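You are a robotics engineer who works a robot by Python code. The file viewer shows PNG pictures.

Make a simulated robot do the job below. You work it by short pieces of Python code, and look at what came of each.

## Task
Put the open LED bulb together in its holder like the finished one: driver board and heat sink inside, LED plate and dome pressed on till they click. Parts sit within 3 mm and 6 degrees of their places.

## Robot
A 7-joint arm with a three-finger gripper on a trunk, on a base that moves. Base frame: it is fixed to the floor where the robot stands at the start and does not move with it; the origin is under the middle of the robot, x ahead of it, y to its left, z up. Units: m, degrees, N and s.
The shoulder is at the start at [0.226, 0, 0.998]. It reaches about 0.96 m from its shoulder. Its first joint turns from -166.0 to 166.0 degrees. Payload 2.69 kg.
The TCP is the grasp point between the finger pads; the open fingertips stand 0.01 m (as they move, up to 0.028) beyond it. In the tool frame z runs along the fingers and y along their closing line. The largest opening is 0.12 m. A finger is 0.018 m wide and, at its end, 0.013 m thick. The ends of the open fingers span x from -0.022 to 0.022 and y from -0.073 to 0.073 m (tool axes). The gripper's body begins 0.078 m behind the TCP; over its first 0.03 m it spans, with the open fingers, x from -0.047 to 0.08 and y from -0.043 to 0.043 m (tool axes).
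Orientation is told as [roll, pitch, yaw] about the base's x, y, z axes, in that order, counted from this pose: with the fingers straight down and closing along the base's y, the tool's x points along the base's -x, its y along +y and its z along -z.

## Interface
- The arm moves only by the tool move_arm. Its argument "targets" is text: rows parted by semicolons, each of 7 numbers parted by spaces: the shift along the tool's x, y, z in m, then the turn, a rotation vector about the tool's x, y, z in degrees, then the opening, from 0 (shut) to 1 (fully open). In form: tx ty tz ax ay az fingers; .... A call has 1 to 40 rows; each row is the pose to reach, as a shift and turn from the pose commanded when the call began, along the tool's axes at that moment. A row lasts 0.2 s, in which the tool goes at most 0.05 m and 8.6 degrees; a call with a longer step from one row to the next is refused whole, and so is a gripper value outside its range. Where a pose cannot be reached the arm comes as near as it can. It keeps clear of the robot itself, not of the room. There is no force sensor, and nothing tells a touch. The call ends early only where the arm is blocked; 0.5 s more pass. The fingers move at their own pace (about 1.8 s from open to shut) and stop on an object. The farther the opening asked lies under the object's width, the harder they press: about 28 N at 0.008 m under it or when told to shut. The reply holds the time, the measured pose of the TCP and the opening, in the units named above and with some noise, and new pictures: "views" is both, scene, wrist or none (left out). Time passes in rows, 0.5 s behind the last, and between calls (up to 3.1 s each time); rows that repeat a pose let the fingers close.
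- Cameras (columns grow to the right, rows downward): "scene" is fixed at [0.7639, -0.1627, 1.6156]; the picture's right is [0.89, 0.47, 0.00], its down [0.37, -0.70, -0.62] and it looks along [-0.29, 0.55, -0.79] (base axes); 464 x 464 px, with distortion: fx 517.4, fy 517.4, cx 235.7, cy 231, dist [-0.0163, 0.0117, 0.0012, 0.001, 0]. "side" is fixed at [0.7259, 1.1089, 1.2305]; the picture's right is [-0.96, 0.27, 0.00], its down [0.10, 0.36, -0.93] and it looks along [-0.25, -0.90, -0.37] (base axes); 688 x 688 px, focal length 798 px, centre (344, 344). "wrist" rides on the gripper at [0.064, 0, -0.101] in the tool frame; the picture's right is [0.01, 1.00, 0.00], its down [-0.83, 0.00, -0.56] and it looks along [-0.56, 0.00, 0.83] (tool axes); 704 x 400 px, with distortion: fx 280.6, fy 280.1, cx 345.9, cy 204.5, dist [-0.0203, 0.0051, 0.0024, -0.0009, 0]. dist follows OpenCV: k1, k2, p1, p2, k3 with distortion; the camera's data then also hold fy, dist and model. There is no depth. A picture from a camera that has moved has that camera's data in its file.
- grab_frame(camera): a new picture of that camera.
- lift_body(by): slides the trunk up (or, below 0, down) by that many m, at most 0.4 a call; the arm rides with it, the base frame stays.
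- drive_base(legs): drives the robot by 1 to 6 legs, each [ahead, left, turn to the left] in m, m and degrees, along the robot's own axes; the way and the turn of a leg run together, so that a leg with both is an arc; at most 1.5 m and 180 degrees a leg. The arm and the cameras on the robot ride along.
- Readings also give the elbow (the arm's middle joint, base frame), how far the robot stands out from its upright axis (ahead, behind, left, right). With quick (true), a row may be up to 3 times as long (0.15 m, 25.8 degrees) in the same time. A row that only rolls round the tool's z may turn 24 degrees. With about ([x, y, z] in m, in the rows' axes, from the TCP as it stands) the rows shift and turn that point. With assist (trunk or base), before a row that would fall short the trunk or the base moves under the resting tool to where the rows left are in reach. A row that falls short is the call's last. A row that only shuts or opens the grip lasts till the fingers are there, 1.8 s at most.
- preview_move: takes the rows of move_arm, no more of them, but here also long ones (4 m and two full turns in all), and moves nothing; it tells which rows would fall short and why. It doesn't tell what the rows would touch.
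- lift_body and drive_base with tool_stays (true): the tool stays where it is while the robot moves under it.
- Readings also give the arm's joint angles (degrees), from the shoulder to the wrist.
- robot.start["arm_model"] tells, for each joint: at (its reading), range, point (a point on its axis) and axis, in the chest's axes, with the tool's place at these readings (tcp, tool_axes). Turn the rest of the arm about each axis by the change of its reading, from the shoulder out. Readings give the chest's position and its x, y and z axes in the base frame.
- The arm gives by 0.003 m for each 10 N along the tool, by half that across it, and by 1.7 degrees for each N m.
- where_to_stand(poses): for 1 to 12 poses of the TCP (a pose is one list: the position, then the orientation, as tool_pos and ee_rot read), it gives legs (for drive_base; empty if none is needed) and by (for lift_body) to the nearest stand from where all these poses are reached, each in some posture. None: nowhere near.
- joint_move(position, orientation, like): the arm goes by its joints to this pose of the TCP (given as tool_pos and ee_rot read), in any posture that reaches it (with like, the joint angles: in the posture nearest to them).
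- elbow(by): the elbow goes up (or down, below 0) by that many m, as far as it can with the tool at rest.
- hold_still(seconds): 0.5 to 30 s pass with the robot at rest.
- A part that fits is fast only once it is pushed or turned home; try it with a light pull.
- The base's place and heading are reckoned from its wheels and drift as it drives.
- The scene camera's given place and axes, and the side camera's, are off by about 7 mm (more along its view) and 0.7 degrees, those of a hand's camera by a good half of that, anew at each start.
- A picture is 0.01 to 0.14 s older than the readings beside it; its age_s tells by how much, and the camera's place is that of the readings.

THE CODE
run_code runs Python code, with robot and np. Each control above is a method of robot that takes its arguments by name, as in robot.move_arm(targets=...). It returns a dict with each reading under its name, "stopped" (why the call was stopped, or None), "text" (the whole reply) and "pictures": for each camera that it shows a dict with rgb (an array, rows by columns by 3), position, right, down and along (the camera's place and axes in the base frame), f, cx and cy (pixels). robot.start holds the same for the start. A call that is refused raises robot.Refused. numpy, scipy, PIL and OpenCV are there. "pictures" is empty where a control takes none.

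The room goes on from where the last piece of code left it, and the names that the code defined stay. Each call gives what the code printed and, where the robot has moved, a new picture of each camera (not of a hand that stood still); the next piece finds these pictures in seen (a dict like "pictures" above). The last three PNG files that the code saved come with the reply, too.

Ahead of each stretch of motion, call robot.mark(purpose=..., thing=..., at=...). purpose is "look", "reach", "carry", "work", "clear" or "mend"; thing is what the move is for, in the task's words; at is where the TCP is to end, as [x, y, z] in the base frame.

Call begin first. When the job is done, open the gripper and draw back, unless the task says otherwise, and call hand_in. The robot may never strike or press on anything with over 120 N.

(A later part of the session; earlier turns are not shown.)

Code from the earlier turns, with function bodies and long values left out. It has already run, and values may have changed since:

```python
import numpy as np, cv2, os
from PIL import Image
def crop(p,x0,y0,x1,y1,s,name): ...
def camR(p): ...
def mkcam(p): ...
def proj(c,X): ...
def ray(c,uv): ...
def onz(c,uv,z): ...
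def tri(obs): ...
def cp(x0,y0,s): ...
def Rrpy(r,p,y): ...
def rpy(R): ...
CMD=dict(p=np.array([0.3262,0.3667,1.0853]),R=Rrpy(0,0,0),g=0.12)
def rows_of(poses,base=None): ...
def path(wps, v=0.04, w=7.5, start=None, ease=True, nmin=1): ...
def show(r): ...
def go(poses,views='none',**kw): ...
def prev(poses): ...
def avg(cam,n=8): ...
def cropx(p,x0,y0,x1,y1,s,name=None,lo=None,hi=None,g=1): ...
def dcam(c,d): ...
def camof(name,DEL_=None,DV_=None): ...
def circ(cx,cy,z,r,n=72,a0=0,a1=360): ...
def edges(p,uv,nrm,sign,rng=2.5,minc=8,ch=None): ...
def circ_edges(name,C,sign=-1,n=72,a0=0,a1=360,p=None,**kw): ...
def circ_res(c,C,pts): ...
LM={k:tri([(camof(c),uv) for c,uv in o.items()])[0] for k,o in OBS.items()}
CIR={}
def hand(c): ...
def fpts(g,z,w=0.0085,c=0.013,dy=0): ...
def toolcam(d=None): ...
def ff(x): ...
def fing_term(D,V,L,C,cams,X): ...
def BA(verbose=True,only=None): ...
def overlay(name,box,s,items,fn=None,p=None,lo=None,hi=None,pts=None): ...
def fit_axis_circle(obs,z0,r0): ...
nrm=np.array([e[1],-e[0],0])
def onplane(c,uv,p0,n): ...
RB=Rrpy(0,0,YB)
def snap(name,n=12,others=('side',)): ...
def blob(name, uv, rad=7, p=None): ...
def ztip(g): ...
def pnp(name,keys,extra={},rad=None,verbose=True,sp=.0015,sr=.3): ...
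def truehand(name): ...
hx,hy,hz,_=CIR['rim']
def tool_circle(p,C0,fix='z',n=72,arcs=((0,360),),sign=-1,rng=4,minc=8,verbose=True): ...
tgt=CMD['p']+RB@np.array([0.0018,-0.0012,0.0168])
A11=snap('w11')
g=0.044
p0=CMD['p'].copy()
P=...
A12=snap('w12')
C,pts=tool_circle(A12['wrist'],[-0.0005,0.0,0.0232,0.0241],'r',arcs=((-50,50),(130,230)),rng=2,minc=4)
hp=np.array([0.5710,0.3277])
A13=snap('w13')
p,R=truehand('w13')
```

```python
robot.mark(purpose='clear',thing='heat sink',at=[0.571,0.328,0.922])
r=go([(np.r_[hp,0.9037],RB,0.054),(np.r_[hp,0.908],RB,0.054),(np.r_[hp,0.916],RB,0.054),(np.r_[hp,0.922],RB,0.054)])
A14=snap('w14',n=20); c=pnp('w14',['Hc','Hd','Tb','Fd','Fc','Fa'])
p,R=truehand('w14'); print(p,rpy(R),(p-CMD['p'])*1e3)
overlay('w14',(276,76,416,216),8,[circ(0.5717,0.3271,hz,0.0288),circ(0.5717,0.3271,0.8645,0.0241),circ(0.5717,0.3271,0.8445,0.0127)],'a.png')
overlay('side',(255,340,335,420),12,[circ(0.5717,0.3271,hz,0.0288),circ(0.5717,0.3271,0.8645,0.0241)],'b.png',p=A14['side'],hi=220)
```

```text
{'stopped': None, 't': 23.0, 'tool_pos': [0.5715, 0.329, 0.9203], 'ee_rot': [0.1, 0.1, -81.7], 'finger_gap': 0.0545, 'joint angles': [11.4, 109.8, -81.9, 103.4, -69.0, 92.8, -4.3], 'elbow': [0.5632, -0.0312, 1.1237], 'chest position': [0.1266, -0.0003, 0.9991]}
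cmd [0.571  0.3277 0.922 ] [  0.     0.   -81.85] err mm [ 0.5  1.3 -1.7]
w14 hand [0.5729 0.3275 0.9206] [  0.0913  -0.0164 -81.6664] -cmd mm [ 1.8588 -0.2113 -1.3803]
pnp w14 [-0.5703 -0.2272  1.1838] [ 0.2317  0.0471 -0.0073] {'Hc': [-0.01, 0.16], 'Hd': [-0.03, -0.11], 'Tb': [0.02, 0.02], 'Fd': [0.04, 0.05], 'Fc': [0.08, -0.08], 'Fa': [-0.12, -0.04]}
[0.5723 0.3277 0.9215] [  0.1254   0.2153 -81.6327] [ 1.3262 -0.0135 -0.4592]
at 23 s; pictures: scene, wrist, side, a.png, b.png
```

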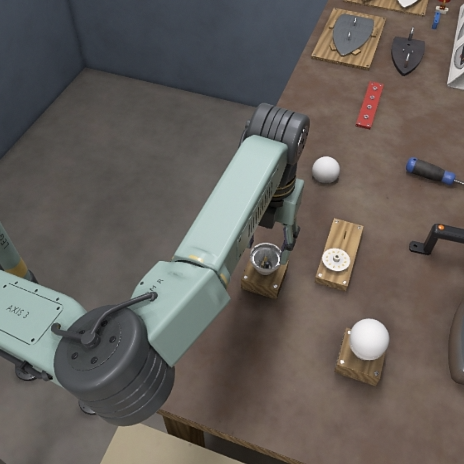

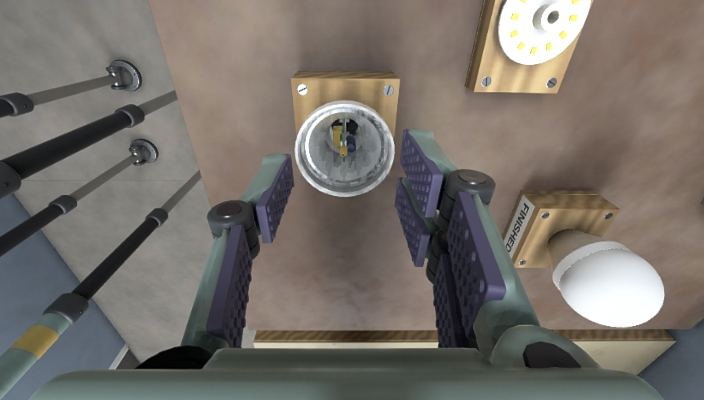

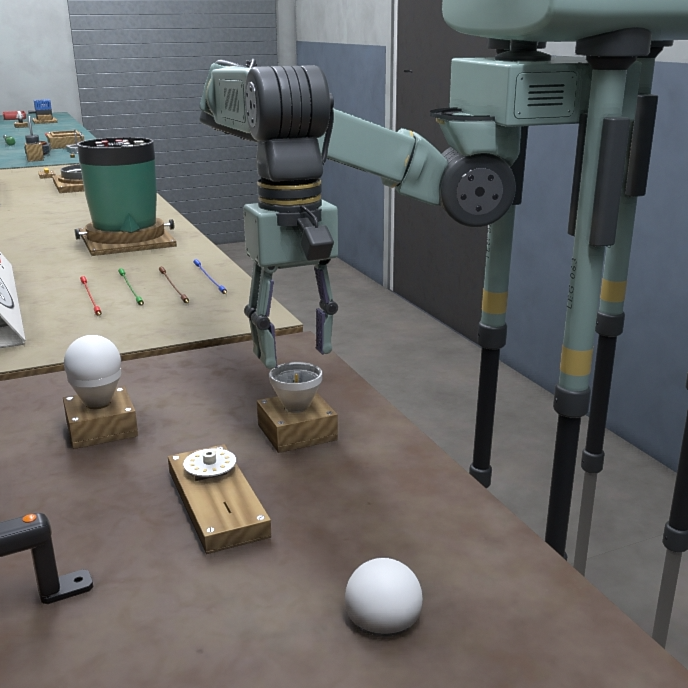

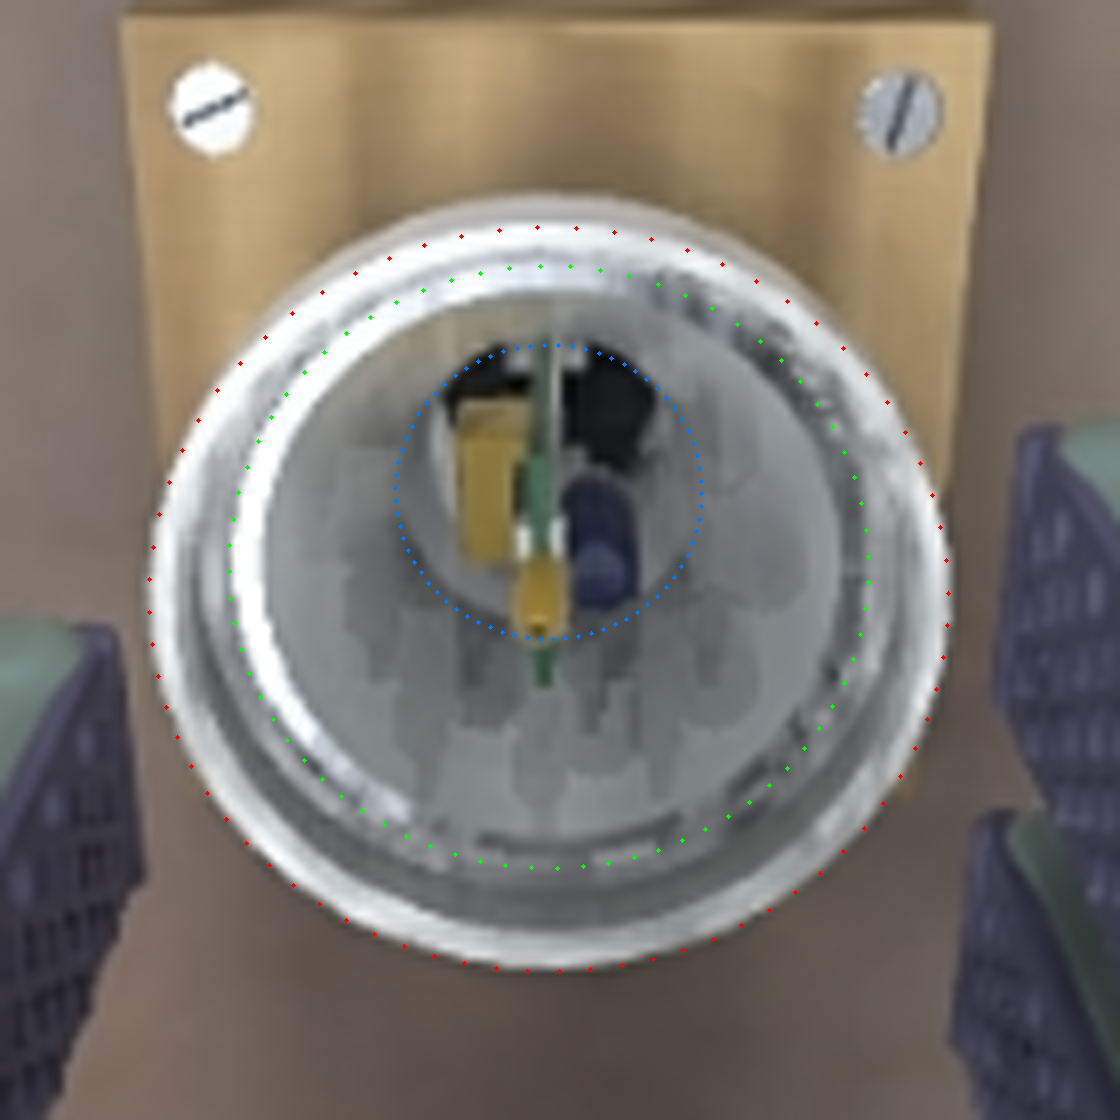

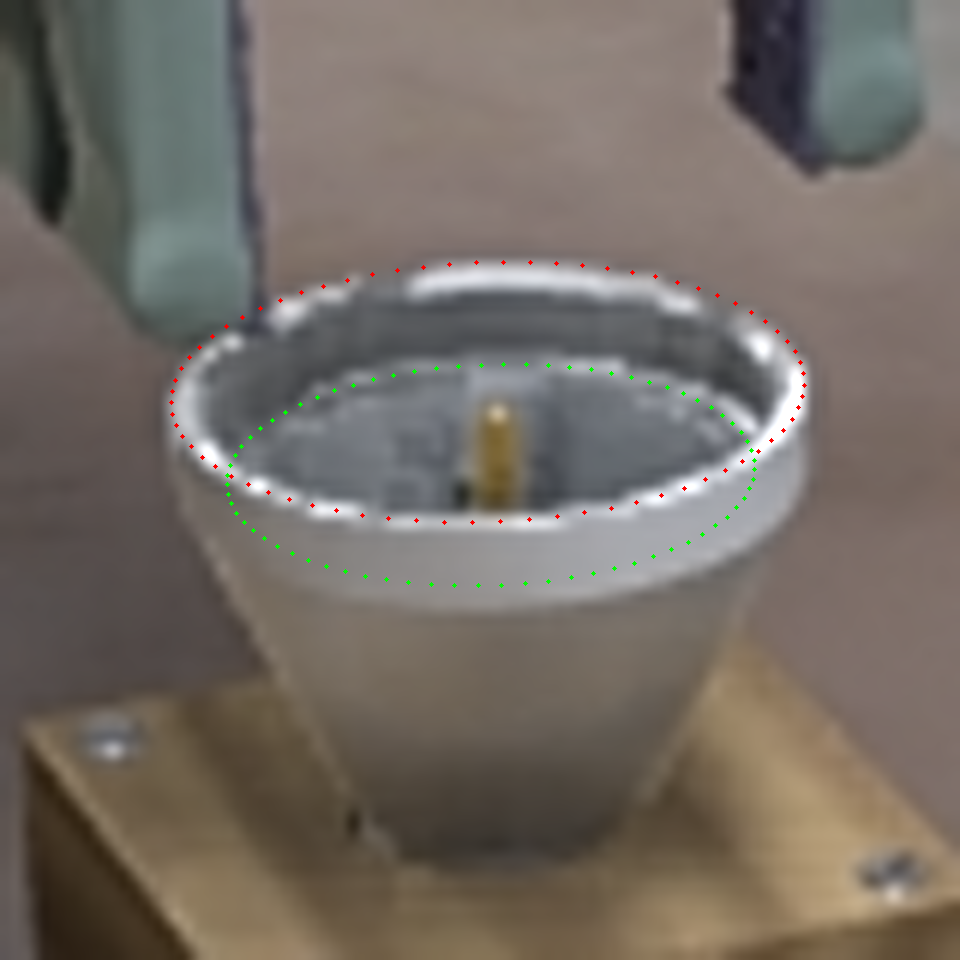

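```python
kn=np.array([0.6783,0.4129]); kp=kn-0.00085*nrm[:2]-[0.0008,-0.0002]
P=path([([0.630,0.375,0.916],RB,0.034),([kp[0]-0.006,kp[1]-0.005,0.889],RB,0.024),([*kp,0.872],RB,0.024)],v=0.032)
print(np.array([q[0] for q in P]))
robot.mark(purpose='reach',thing='LED plate',at=[float(kp[0]),float(kp[1]),0.859])
r=go(P)
A15=snap('w15'); 
cropx(A15['wrist'],266,86,426,226,7,'a.png',60,255,1.5)
cropx(A15['side'],160,400,270,500,9,'b.png')
```

```text
[[0.5848 0.3387 0.9216]
 [0.6089 0.358  0.9194]
 [0.6318 0.3764 0.9156]
 [0.6554 0.3955 0.9044]
 [0.6726 0.4096 0.8854]
 [0.6767 0.413  0.872 ]]
{'stopped': None, 't': 24.6, 'tool_pos': [0.6775, 0.413, 0.87], 'ee_rot': [-0.4, -0.1, -81.7], 'finger_gap': 0.024, 'joint angles': [-5.7, 103.5, -91.7, 72.6, -76.3, 92.6, -19.9], 'elbow': [0.5714, 0.0683, 1.0817], 'chest position': [0.1266, -0.0003, 0.9992]}
cmd [0.6767 0.413  0.872 ] [  0.     0.   -81.85] err mm [ 0.8414  0.0205 -2.    ]
w15 hand [0.6764 0.4132 0.8699] [ -0.324   -0.0666 -81.7161] -cmd mm [-0.2616  0.2085 -2.1283]
at 25 s; pictures: scene, wrist, side, a.png, b.png
```

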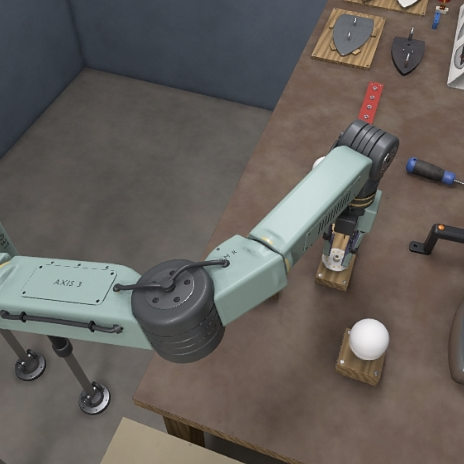

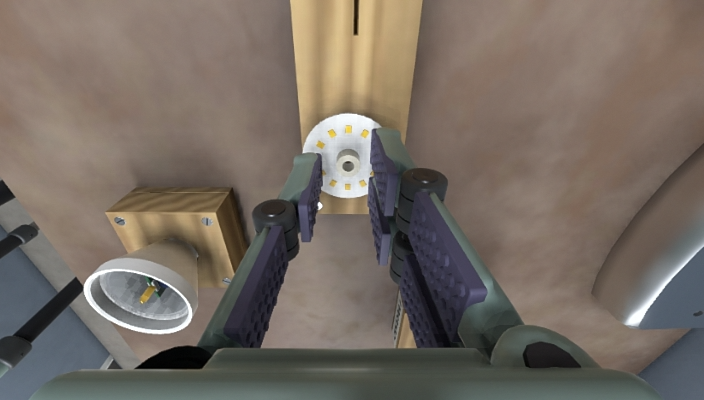

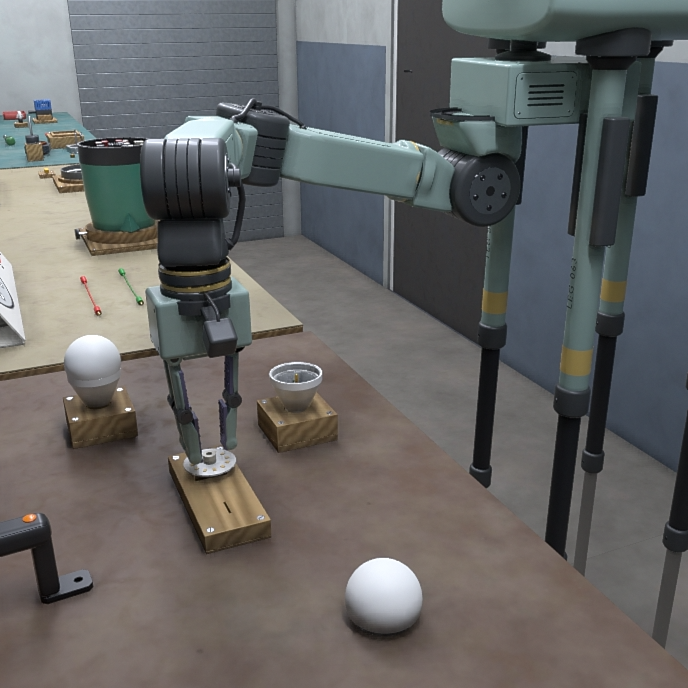

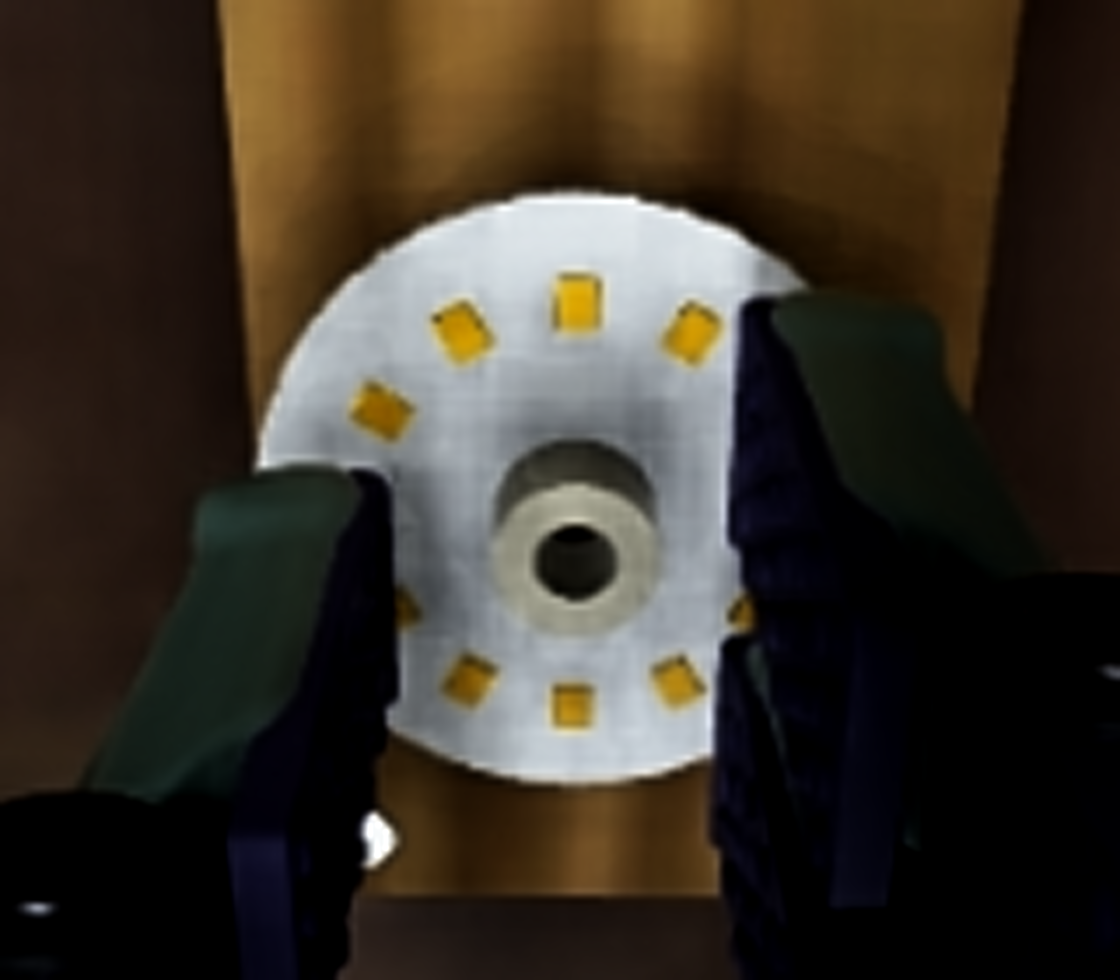

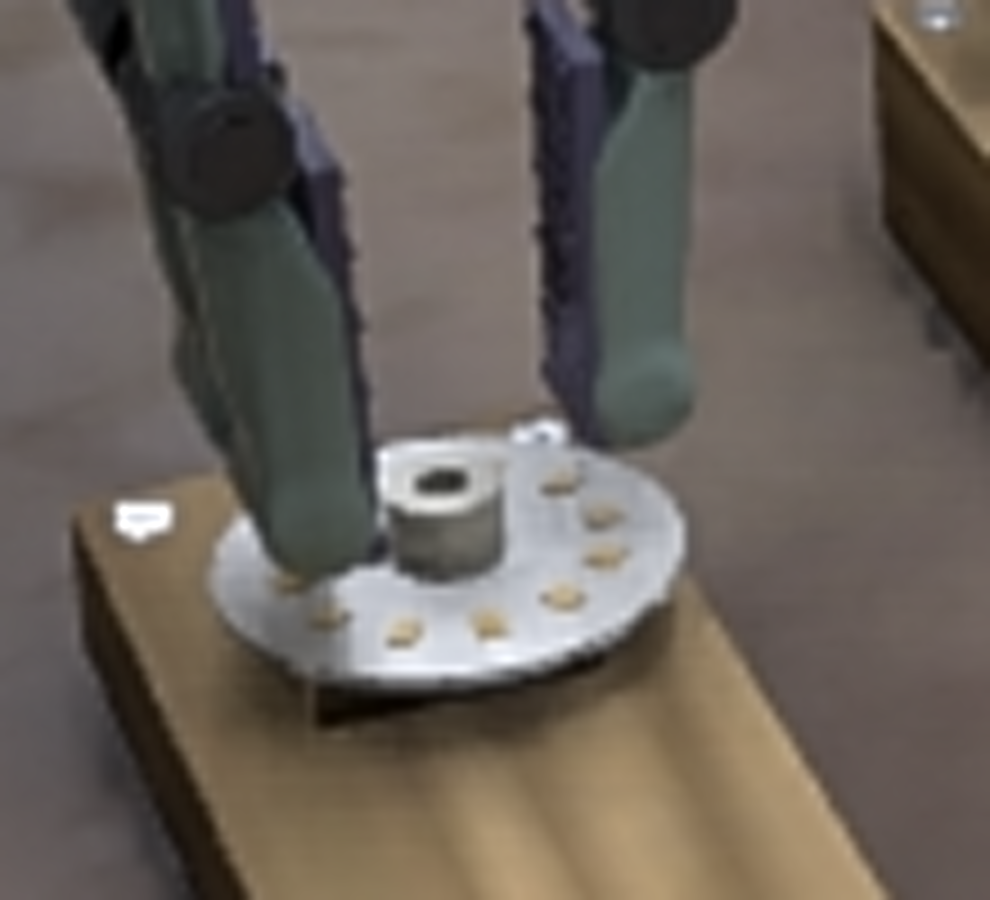

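```python
w15=cp(266,86,7)
c=pnp('w15',['Hc','Hd'],{'knob':w15(575,562)})
p,R=truehand('w15'); print(p,rpy(R),(p-CMD['p'])*1e3)
print('knob in hand',(LM['knob']-p)@R*1e3,'plate',(CIR['plate'][:3]-p)@R*1e3)
pc=(CIR['plate'][:3]-p)@R
Cp,_=tool_circle(A15['wrist'],[*pc,0.026],'z',arcs=((-70,25),(150,215)),rng=2)
Cp,_=tool_circle(A15['wrist'],[*pc,0.0258],'r',arcs=((-70,25),(150,215)),rng=2)
kc=(LM['knob']-p)@R
Ck,_=tool_circle(A15['wrist'],[*kc,0.003],'z',sign=1,rng=2)
print('knob outer',(onz(toolcam(),w15(660,558),kc[2])-onz(toolcam(),w15(492,558),kc[2]))*1e3)
print('knob base front',onz(toolcam(),w15(576,440),pc[2])*1e3,'top front',onz(toolcam(),w15(576,483),kc[2])*1e3,'top back',onz(toolcam(),w15(575,637),kc[2])*1e3)
overlay('side',(160,400,270,500),9,[circ(*CIR['plate']),circ(*LM['knob'],0.006,24),p+fpts(0.024,ztip(0.024),.00887)@R.T],'b.png',p=A15['side'])
overlay('w15',(70,170,260,345),6,[circ(0.5717,0.3271,hz,0.0288),circ(0.5717,0.3271,0.8645,0.0241),np.array([LM[k] for k in['Hb','Hc','Hd','HD','HC']])],'a.png')
```

```text
pnp w15 [0.9509 0.397  0.4089] [-0.0161 -0.0186  0.0197] {'knob': [-0.01, -0.01], 'Hc': [0.08, 0.04], 'Hd': [-0.05, -0.03]}
[0.6773 0.4136 0.8703] [ -0.3284  -0.0827 -81.7429] [ 0.6555  0.5714 -1.7009]
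knob in hand [-0.6197  1.0342 34.0544] plate [-0.8668  1.0766 43.2229]
circle in hand mm [-0.814   1.2361 43.2229 25.7209] rms 0.15 31
circle in hand mm [-1.0151  1.2415 43.6621 25.8   ] rms 0.15 31
circle in hand mm [-0.713   1.1141 34.0544  3.0974] rms 0.11 72
knob outer [[ 0.0426 12.8395  0.    ]]
knob base front [[ 5.5563  1.1575 43.2229]] top front [[ 5.8957  1.0616 34.0544]] top back [[-7.1088  1.0939 34.0544]]
at 25 s; pictures: b.png, a.png
```

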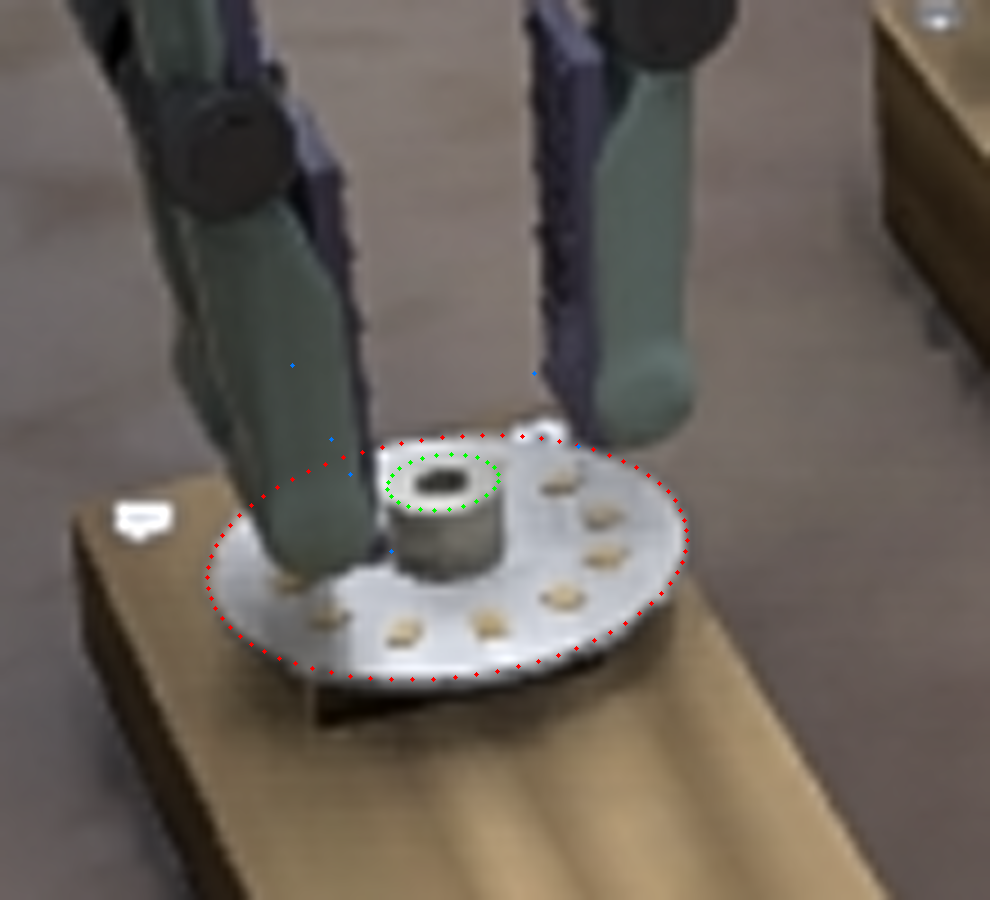

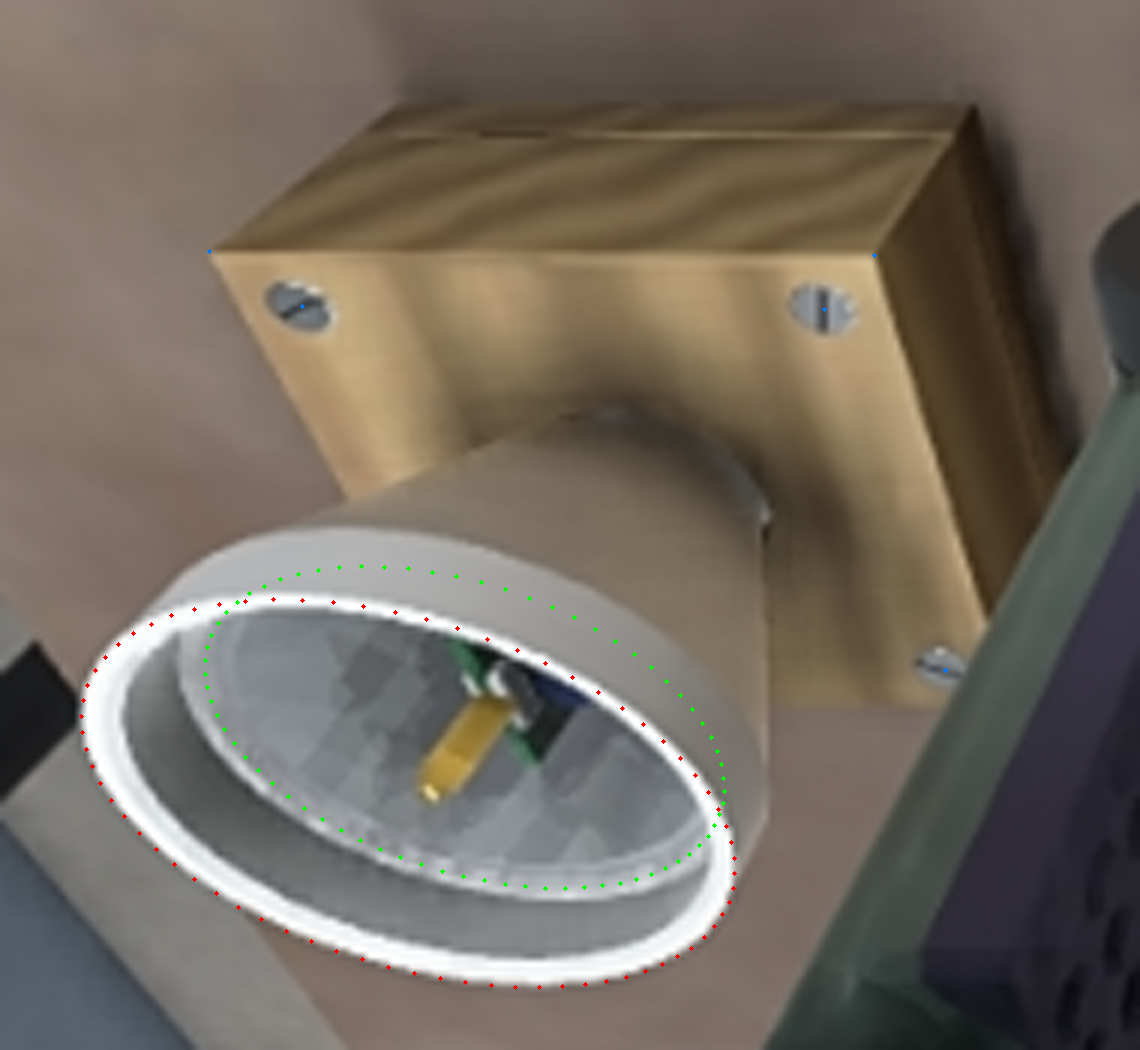

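```python
tgt=CMD['p']+RB@np.array([-0.0001,0.0003,0]); tgt[2]=0.8597
P=[(np.r_[tgt[:2],z],RB,gg) for z,gg in ((0.868,0.022),(0.863,0.019),(0.8597,0.017))]
r=go(P)
A16=snap('w16'); 
Ck,_=tool_circle(A16['wrist'],[0,0.0007,0.0228,0.0031],'z',sign=1,rng=3)
kuv=proj(toolcam(),Ck[:3])[0]
c=pnp('w16',['Hc','Hd'],{'knob':kuv})
p,R=truehand('w16'); print(p,rpy(R),(p-CMD['p'])*1e3)
print('knob in hand',(LM['knob']-p)@R*1e3,'plate',(CIR['plate'][:3]-p)@R*1e3)
Cp,_=tool_circle(A16['wrist'],[*((CIR['plate'][:3]-p)@R),0.02572],'r',arcs=((-70,15),(160,200)),rng=2)
cropx(A16['wrist'],266,96,426,236,7,'a.png')
overlay('side',(160,410,270,500),9,[circ(*CIR['plate']),circ(*LM['knob'],0.0065,24),p+fpts(0.017,ztip(0.017),.00887)@R.T],'b.png',p=A16['side'])
```

```text
{'stopped': None, 't': 25.5, 'tool_pos': [0.677, 0.4133, 0.8577], 'ee_rot': [-0.3, 0.0, -81.7], 'finger_gap': 0.0175, 'joint angles': [-5.3, 102.7, -92.3, 73.4, -77.0, 91.6, -19.7], 'elbow': [0.574, 0.0707, 1.0774], 'chest position': [0.1265, -0.0003, 0.9992]}
cmd [0.677  0.4129 0.8597] [  0.     0.   -81.85] err mm [ 0.0303  0.3769 -2.    ]
w16 hand [0.6779 0.4138 0.8588] [ -0.2309   0.0484 -81.5559] -cmd mm [ 0.9367  0.9149 -0.8566]
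circle in hand mm [ 0.171   0.6336 22.8     3.133 ] rms 0.13 72
pnp w16 [-0.0494 -1.0623 -0.0678] [-0.0511 -0.058   0.1064] {'knob': [-0.03, 0.02], 'Hc': [0.07, 0.01], 'Hd': [-0.04, -0.02]}
[0.6778 0.4127 0.8588] [ -0.22    -0.0026 -81.6766] [ 0.7841 -0.2557 -0.8663]
knob in hand [ 0.2691  0.6178 22.5912] plate [ 0.0092  0.6425 31.7595]
circle in hand mm [ 0.222   0.7455 31.7028 25.72  ] rms 0.18 24
at 26 s; pictures: scene, wrist, side, a.png, b.png
```

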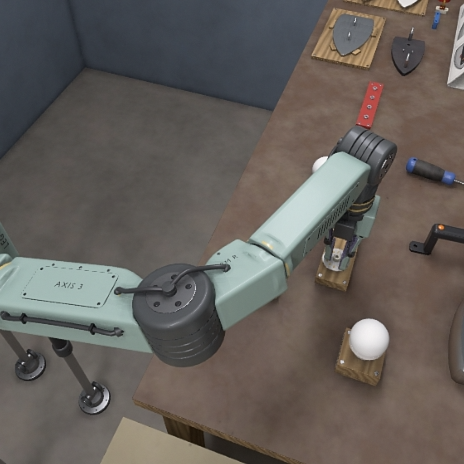

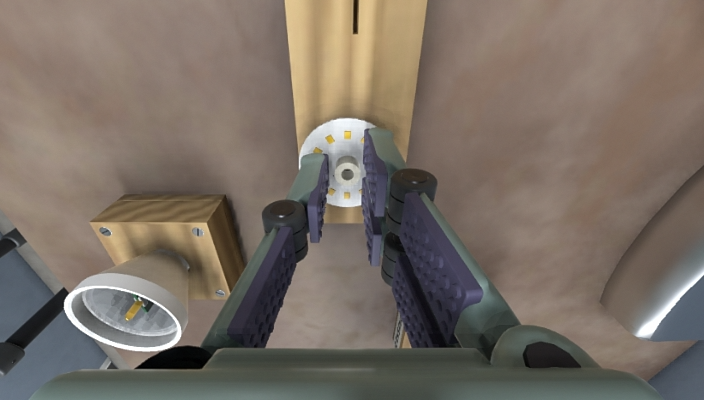

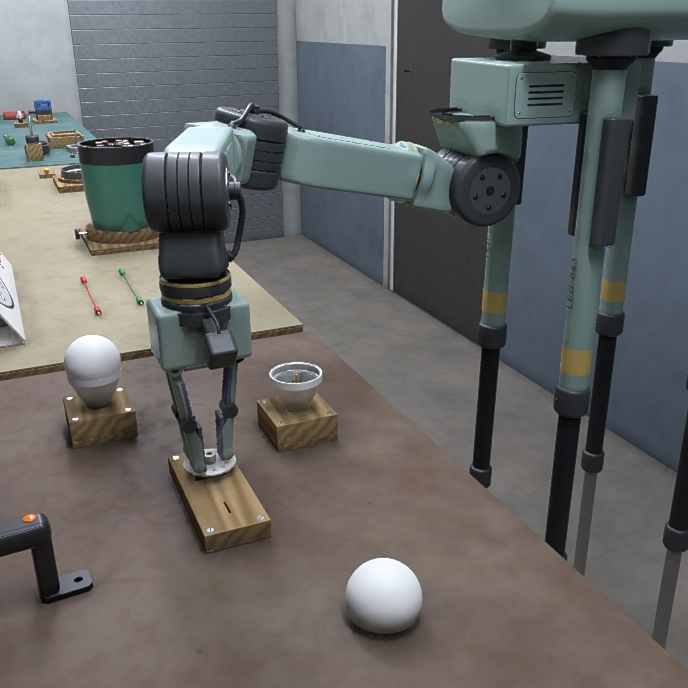

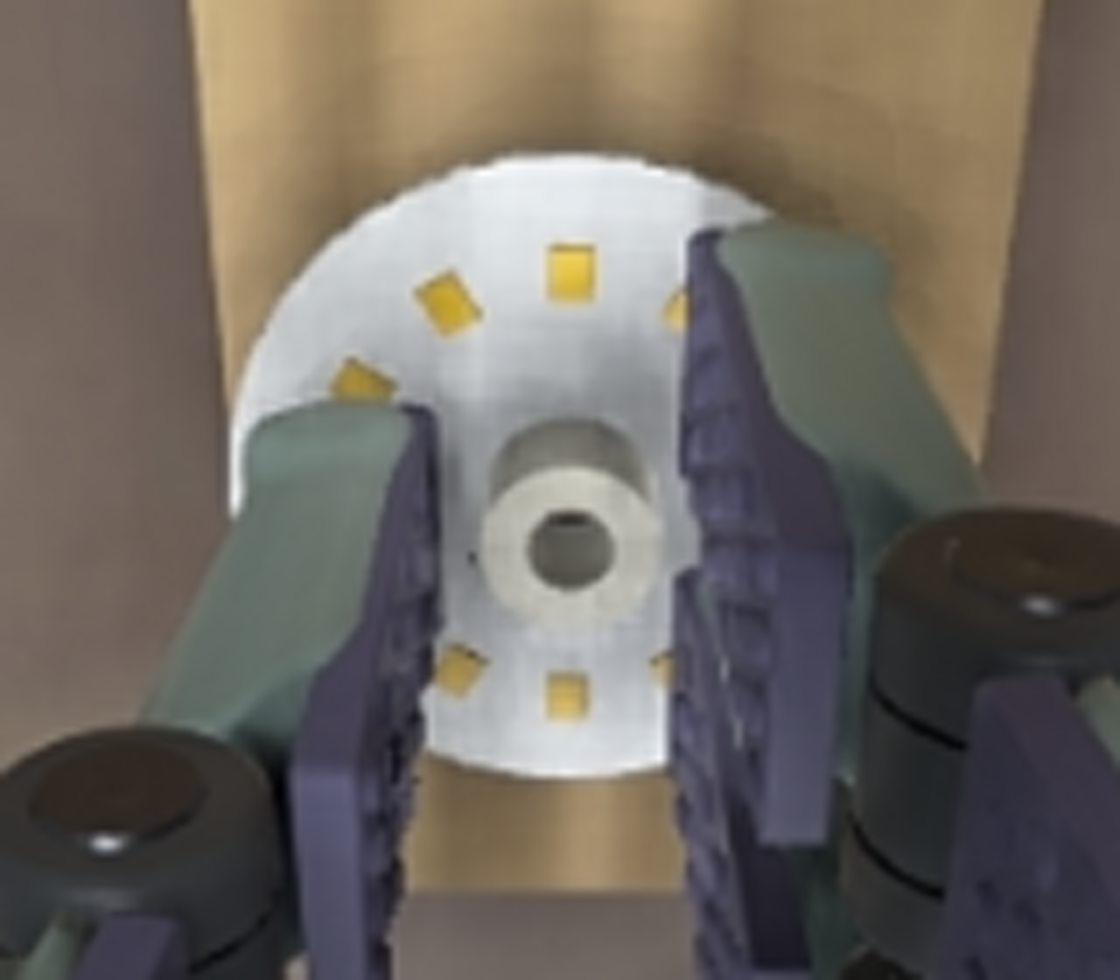

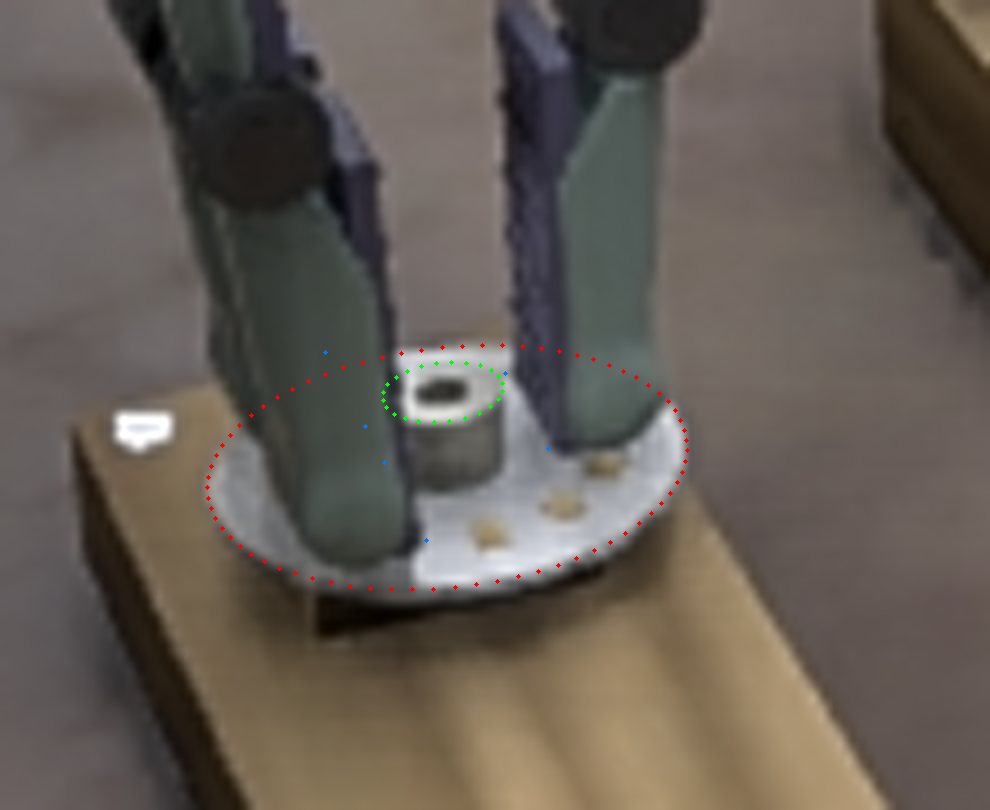

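```python
g=0.006; p0=CMD['p'].copy()
r=go([(p0,RB,g)])
A17=snap('w17',others=())
Cp,_=tool_circle(A17['wrist'],[0.0002,0.0007,0.0317,0.02572],'r',arcs=((-75,10),),rng=2)
if 0.0095<r['finger_gap']<0.0135:
    robot.mark(purpose='carry',thing='LED plate',at=[0.571,0.327,0.902])
    r=go([(p0+[0,0,0.003],RB,g),(p0+[-0.001,-0.001,0.011],RB,g),(p0+[-0.005,-0.004,0.022],RB,g)])
    A18=snap('w18')
    Cp,_=tool_circle(A18['wrist'],[0.0002,0.0007,0.0317,0.02572],'r',arcs=((-75,10),),rng=2)
    Image.fromarray(np.hstack([cropx(A17['wrist'],286,106,406,226,6),cropx(A18['wrist'],286,106,406,226,6)])).save('a.png')
    cropx(A18['side'],160,390,270,500,9,'b.png')
```

```text
{'stopped': None, 't': 26.6, 'tool_pos': [0.677, 0.4133, 0.8577], 'ee_rot': [-0.3, 0.0, -81.7], 'finger_gap': 0.0115, 'joint angles': [-5.3, 102.7, -92.3, 73.4, -77.0, 91.6, -19.7], 'elbow': [0.574, 0.0707, 1.0774], 'chest position': [0.1265, -0.0003, 0.9992]}
cmd [0.677  0.4129 0.8597] [  0.     0.   -81.85] err mm [ 0.0303  0.3769 -2.    ]
w17 hand [0.6778 0.4138 0.8588] [ -0.2235   0.0518 -81.5596] -cmd mm [ 0.8445  0.9219 -0.8603]
circle in hand mm [ 0.0079  0.6228 32.0206 25.72  ] rms 0.15 17
{'stopped': None, 't': 27.7, 'tool_pos': [0.6725, 0.4097, 0.8806], 'ee_rot': [-0.1, 0.0, -81.7], 'finger_gap': 0.0115, 'joint angles': [-4.8, 104.5, -91.0, 73.9, -75.7, 93.1, -19.3], 'elbow': [0.5683, 0.066, 1.0863], 'chest position': [0.1265, -0.0002, 0.9991]}
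cmd [0.672  0.4089 0.8817] [  0.     0.   -81.85] err mm [ 0.5303  0.7769 -1.1   ]
w18 hand [0.6724 0.4088 0.8814] [ -0.05     0.0147 -81.6591] -cmd mm [ 0.4444 -0.1151 -0.3172]
circle in hand mm [-0.0744  0.5674 32.5402 25.72  ] rms 0.16 17
at 28 s; pictures: scene, wrist, side, a.png, b.png
```

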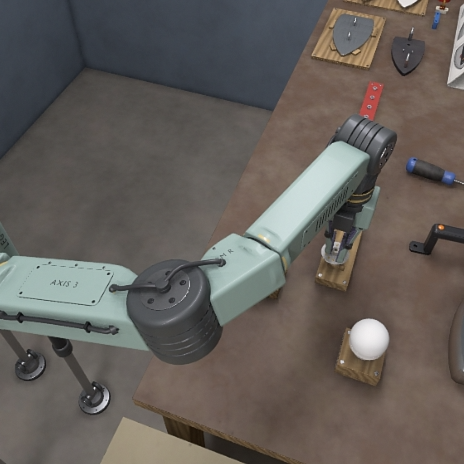

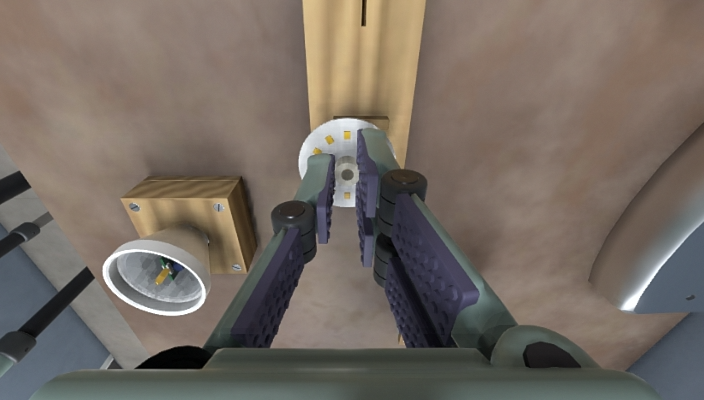

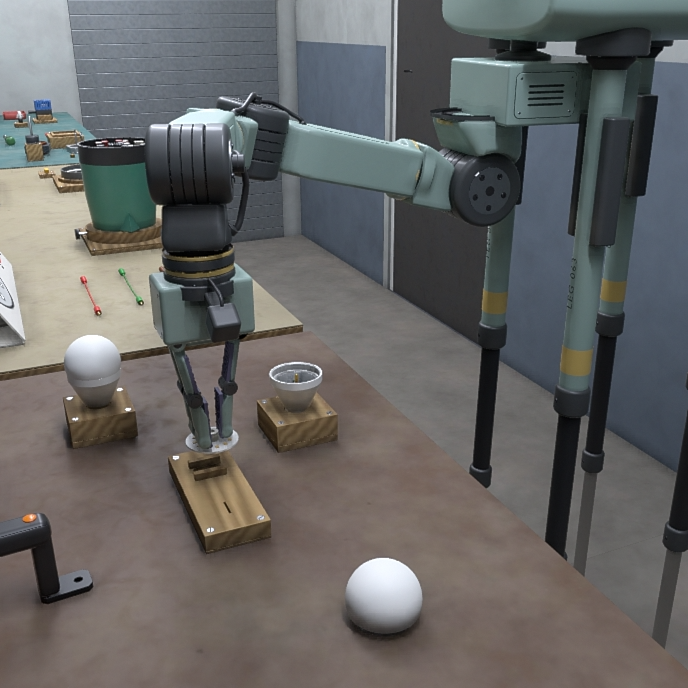

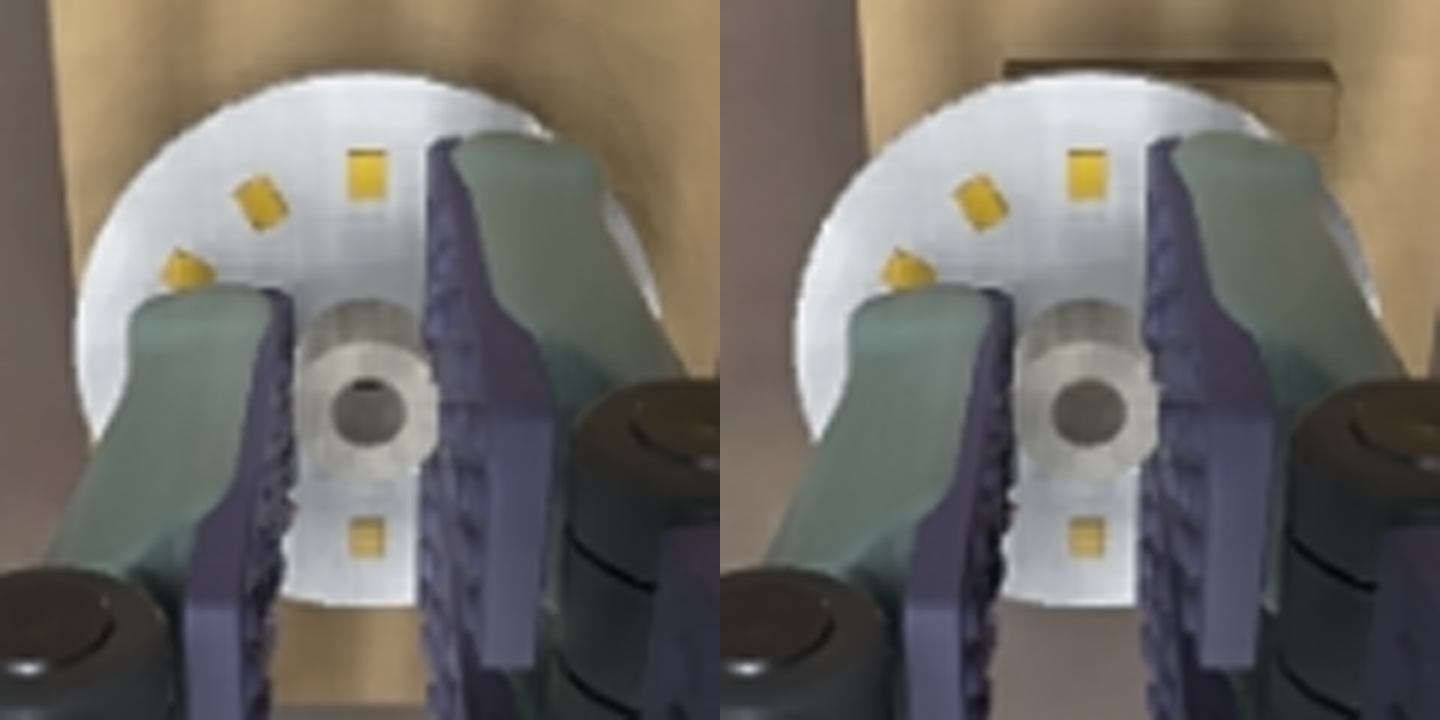

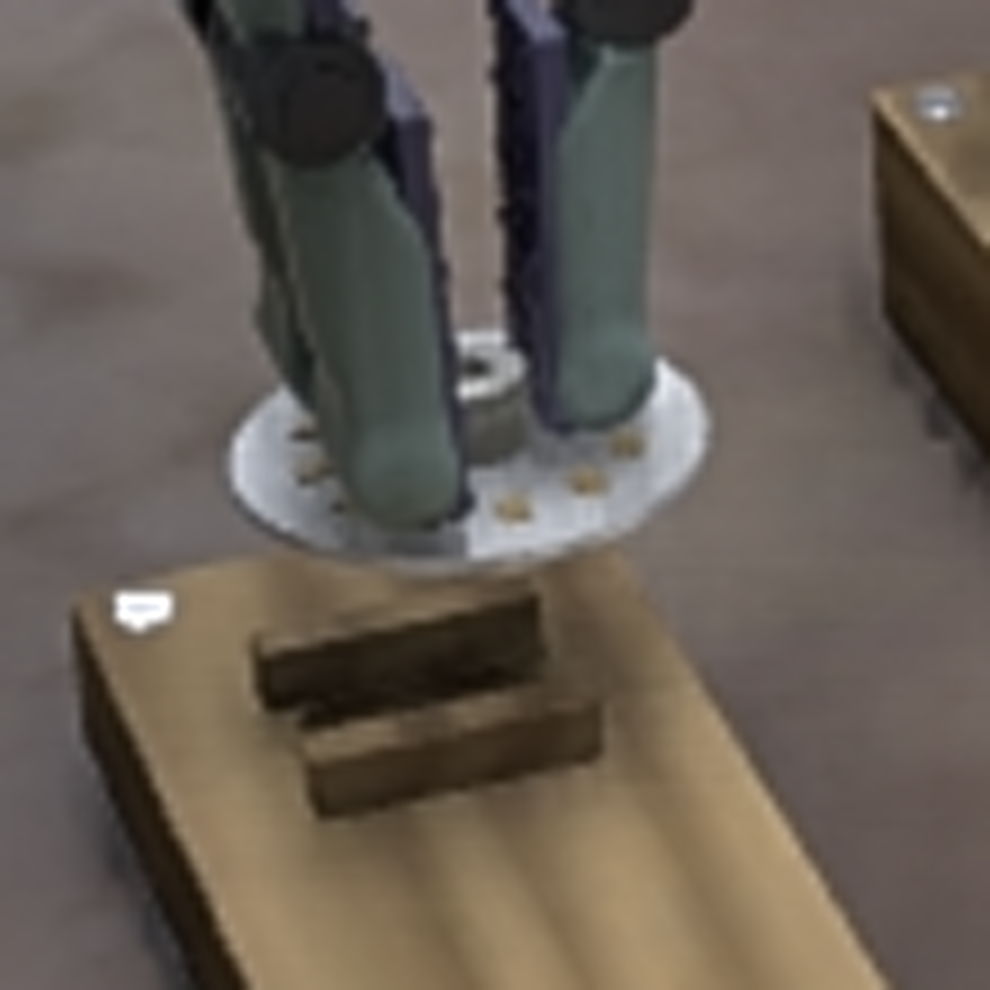

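```python
hp=np.array([0.5704,0.3273])
P=path([([0.645,0.387,0.912],RB,g),([0.60,0.351,0.924],RB,g),([hp[0]+0.002,hp[1]+0.0016,0.920],RB,g)],v=0.032)
P+=[(np.r_[hp,z],RB,g) for z in (0.9135,0.9105)]
print(np.array([q[0] for q in P]))
r=go(P)
A19=snap('w19',n=16); c=pnp('w19',['Hc','Hd','Tb','Ta','Fd','Fc','Fa'])
p,R=truehand('w19'); print(p,rpy(R),(p-CMD['p'])*1e3)
PL=np.array([0.0001,0.00068,0.0318])
print('plate centre',p+R@PL)
overlay('w19',(266,76,426,226),7,[circ(0.5717,0.3271,hz,0.0288),circ(0.5717,0.3271,hz,0.0262),p+circ(*PL,0.0257)@R.T],'a.png')
overlay('side',(255,330,335,420),11,[circ(0.5717,0.3271,hz,0.0288),p+circ(*PL,0.0257)@R.T],'b.png',p=A19['side'],hi=240)
```

```text
[[0.6637 0.4022 0.8944]
 [0.6467 0.3883 0.9111]
 [0.6263 0.372  0.9194]
 [0.604  0.3542 0.9239]
 [0.5822 0.3368 0.9224]
 [0.5724 0.3289 0.92  ]
 [0.5704 0.3273 0.9135]
 [0.5704 0.3273 0.9105]]
{'stopped': None, 't': 29.7, 'tool_pos': [0.5708, 0.3276, 0.9103], 'ee_rot': [-0.1, 0.0, -81.7], 'finger_gap': 0.0115, 'joint angles': [11.5, 109.2, -82.9, 104.3, -69.6, 91.8, -3.9], 'elbow': [0.563, -0.0347, 1.1219], 'chest position': [0.1265, -0.0003, 0.9992]}
cmd [0.5704 0.3273 0.9105] [  0.     0.   -81.85] err mm [ 0.4  0.3 -0.2]
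w19 hand [0.572  0.3275 0.9091] [ -0.035    0.1128 -81.7315] -cmd mm [ 1.6353  0.1692 -1.4267]
pnp w19 [-1.3281 -0.9159  1.06  ] [ 0.076   0.1113 -0.0318] {'Hc': [0.06, 0.09], 'Hd': [-0.1, -0.2], 'Tb': [0.03, -0.09], 'Ta': [-0.1, 0.4], 'Fd': [0.03, 0.09], 'Fc': [0.09, -0.04], 'Fa': [-0.01, -0.2]}
[0.5709 0.3267 0.91  ] [  0.0398   0.1888 -81.6431] [ 0.5191 -0.577  -0.4519]
plate centre [0.5716 0.327  0.8782]
at 30 s; pictures: scene, wrist, side, a.png, b.png
```

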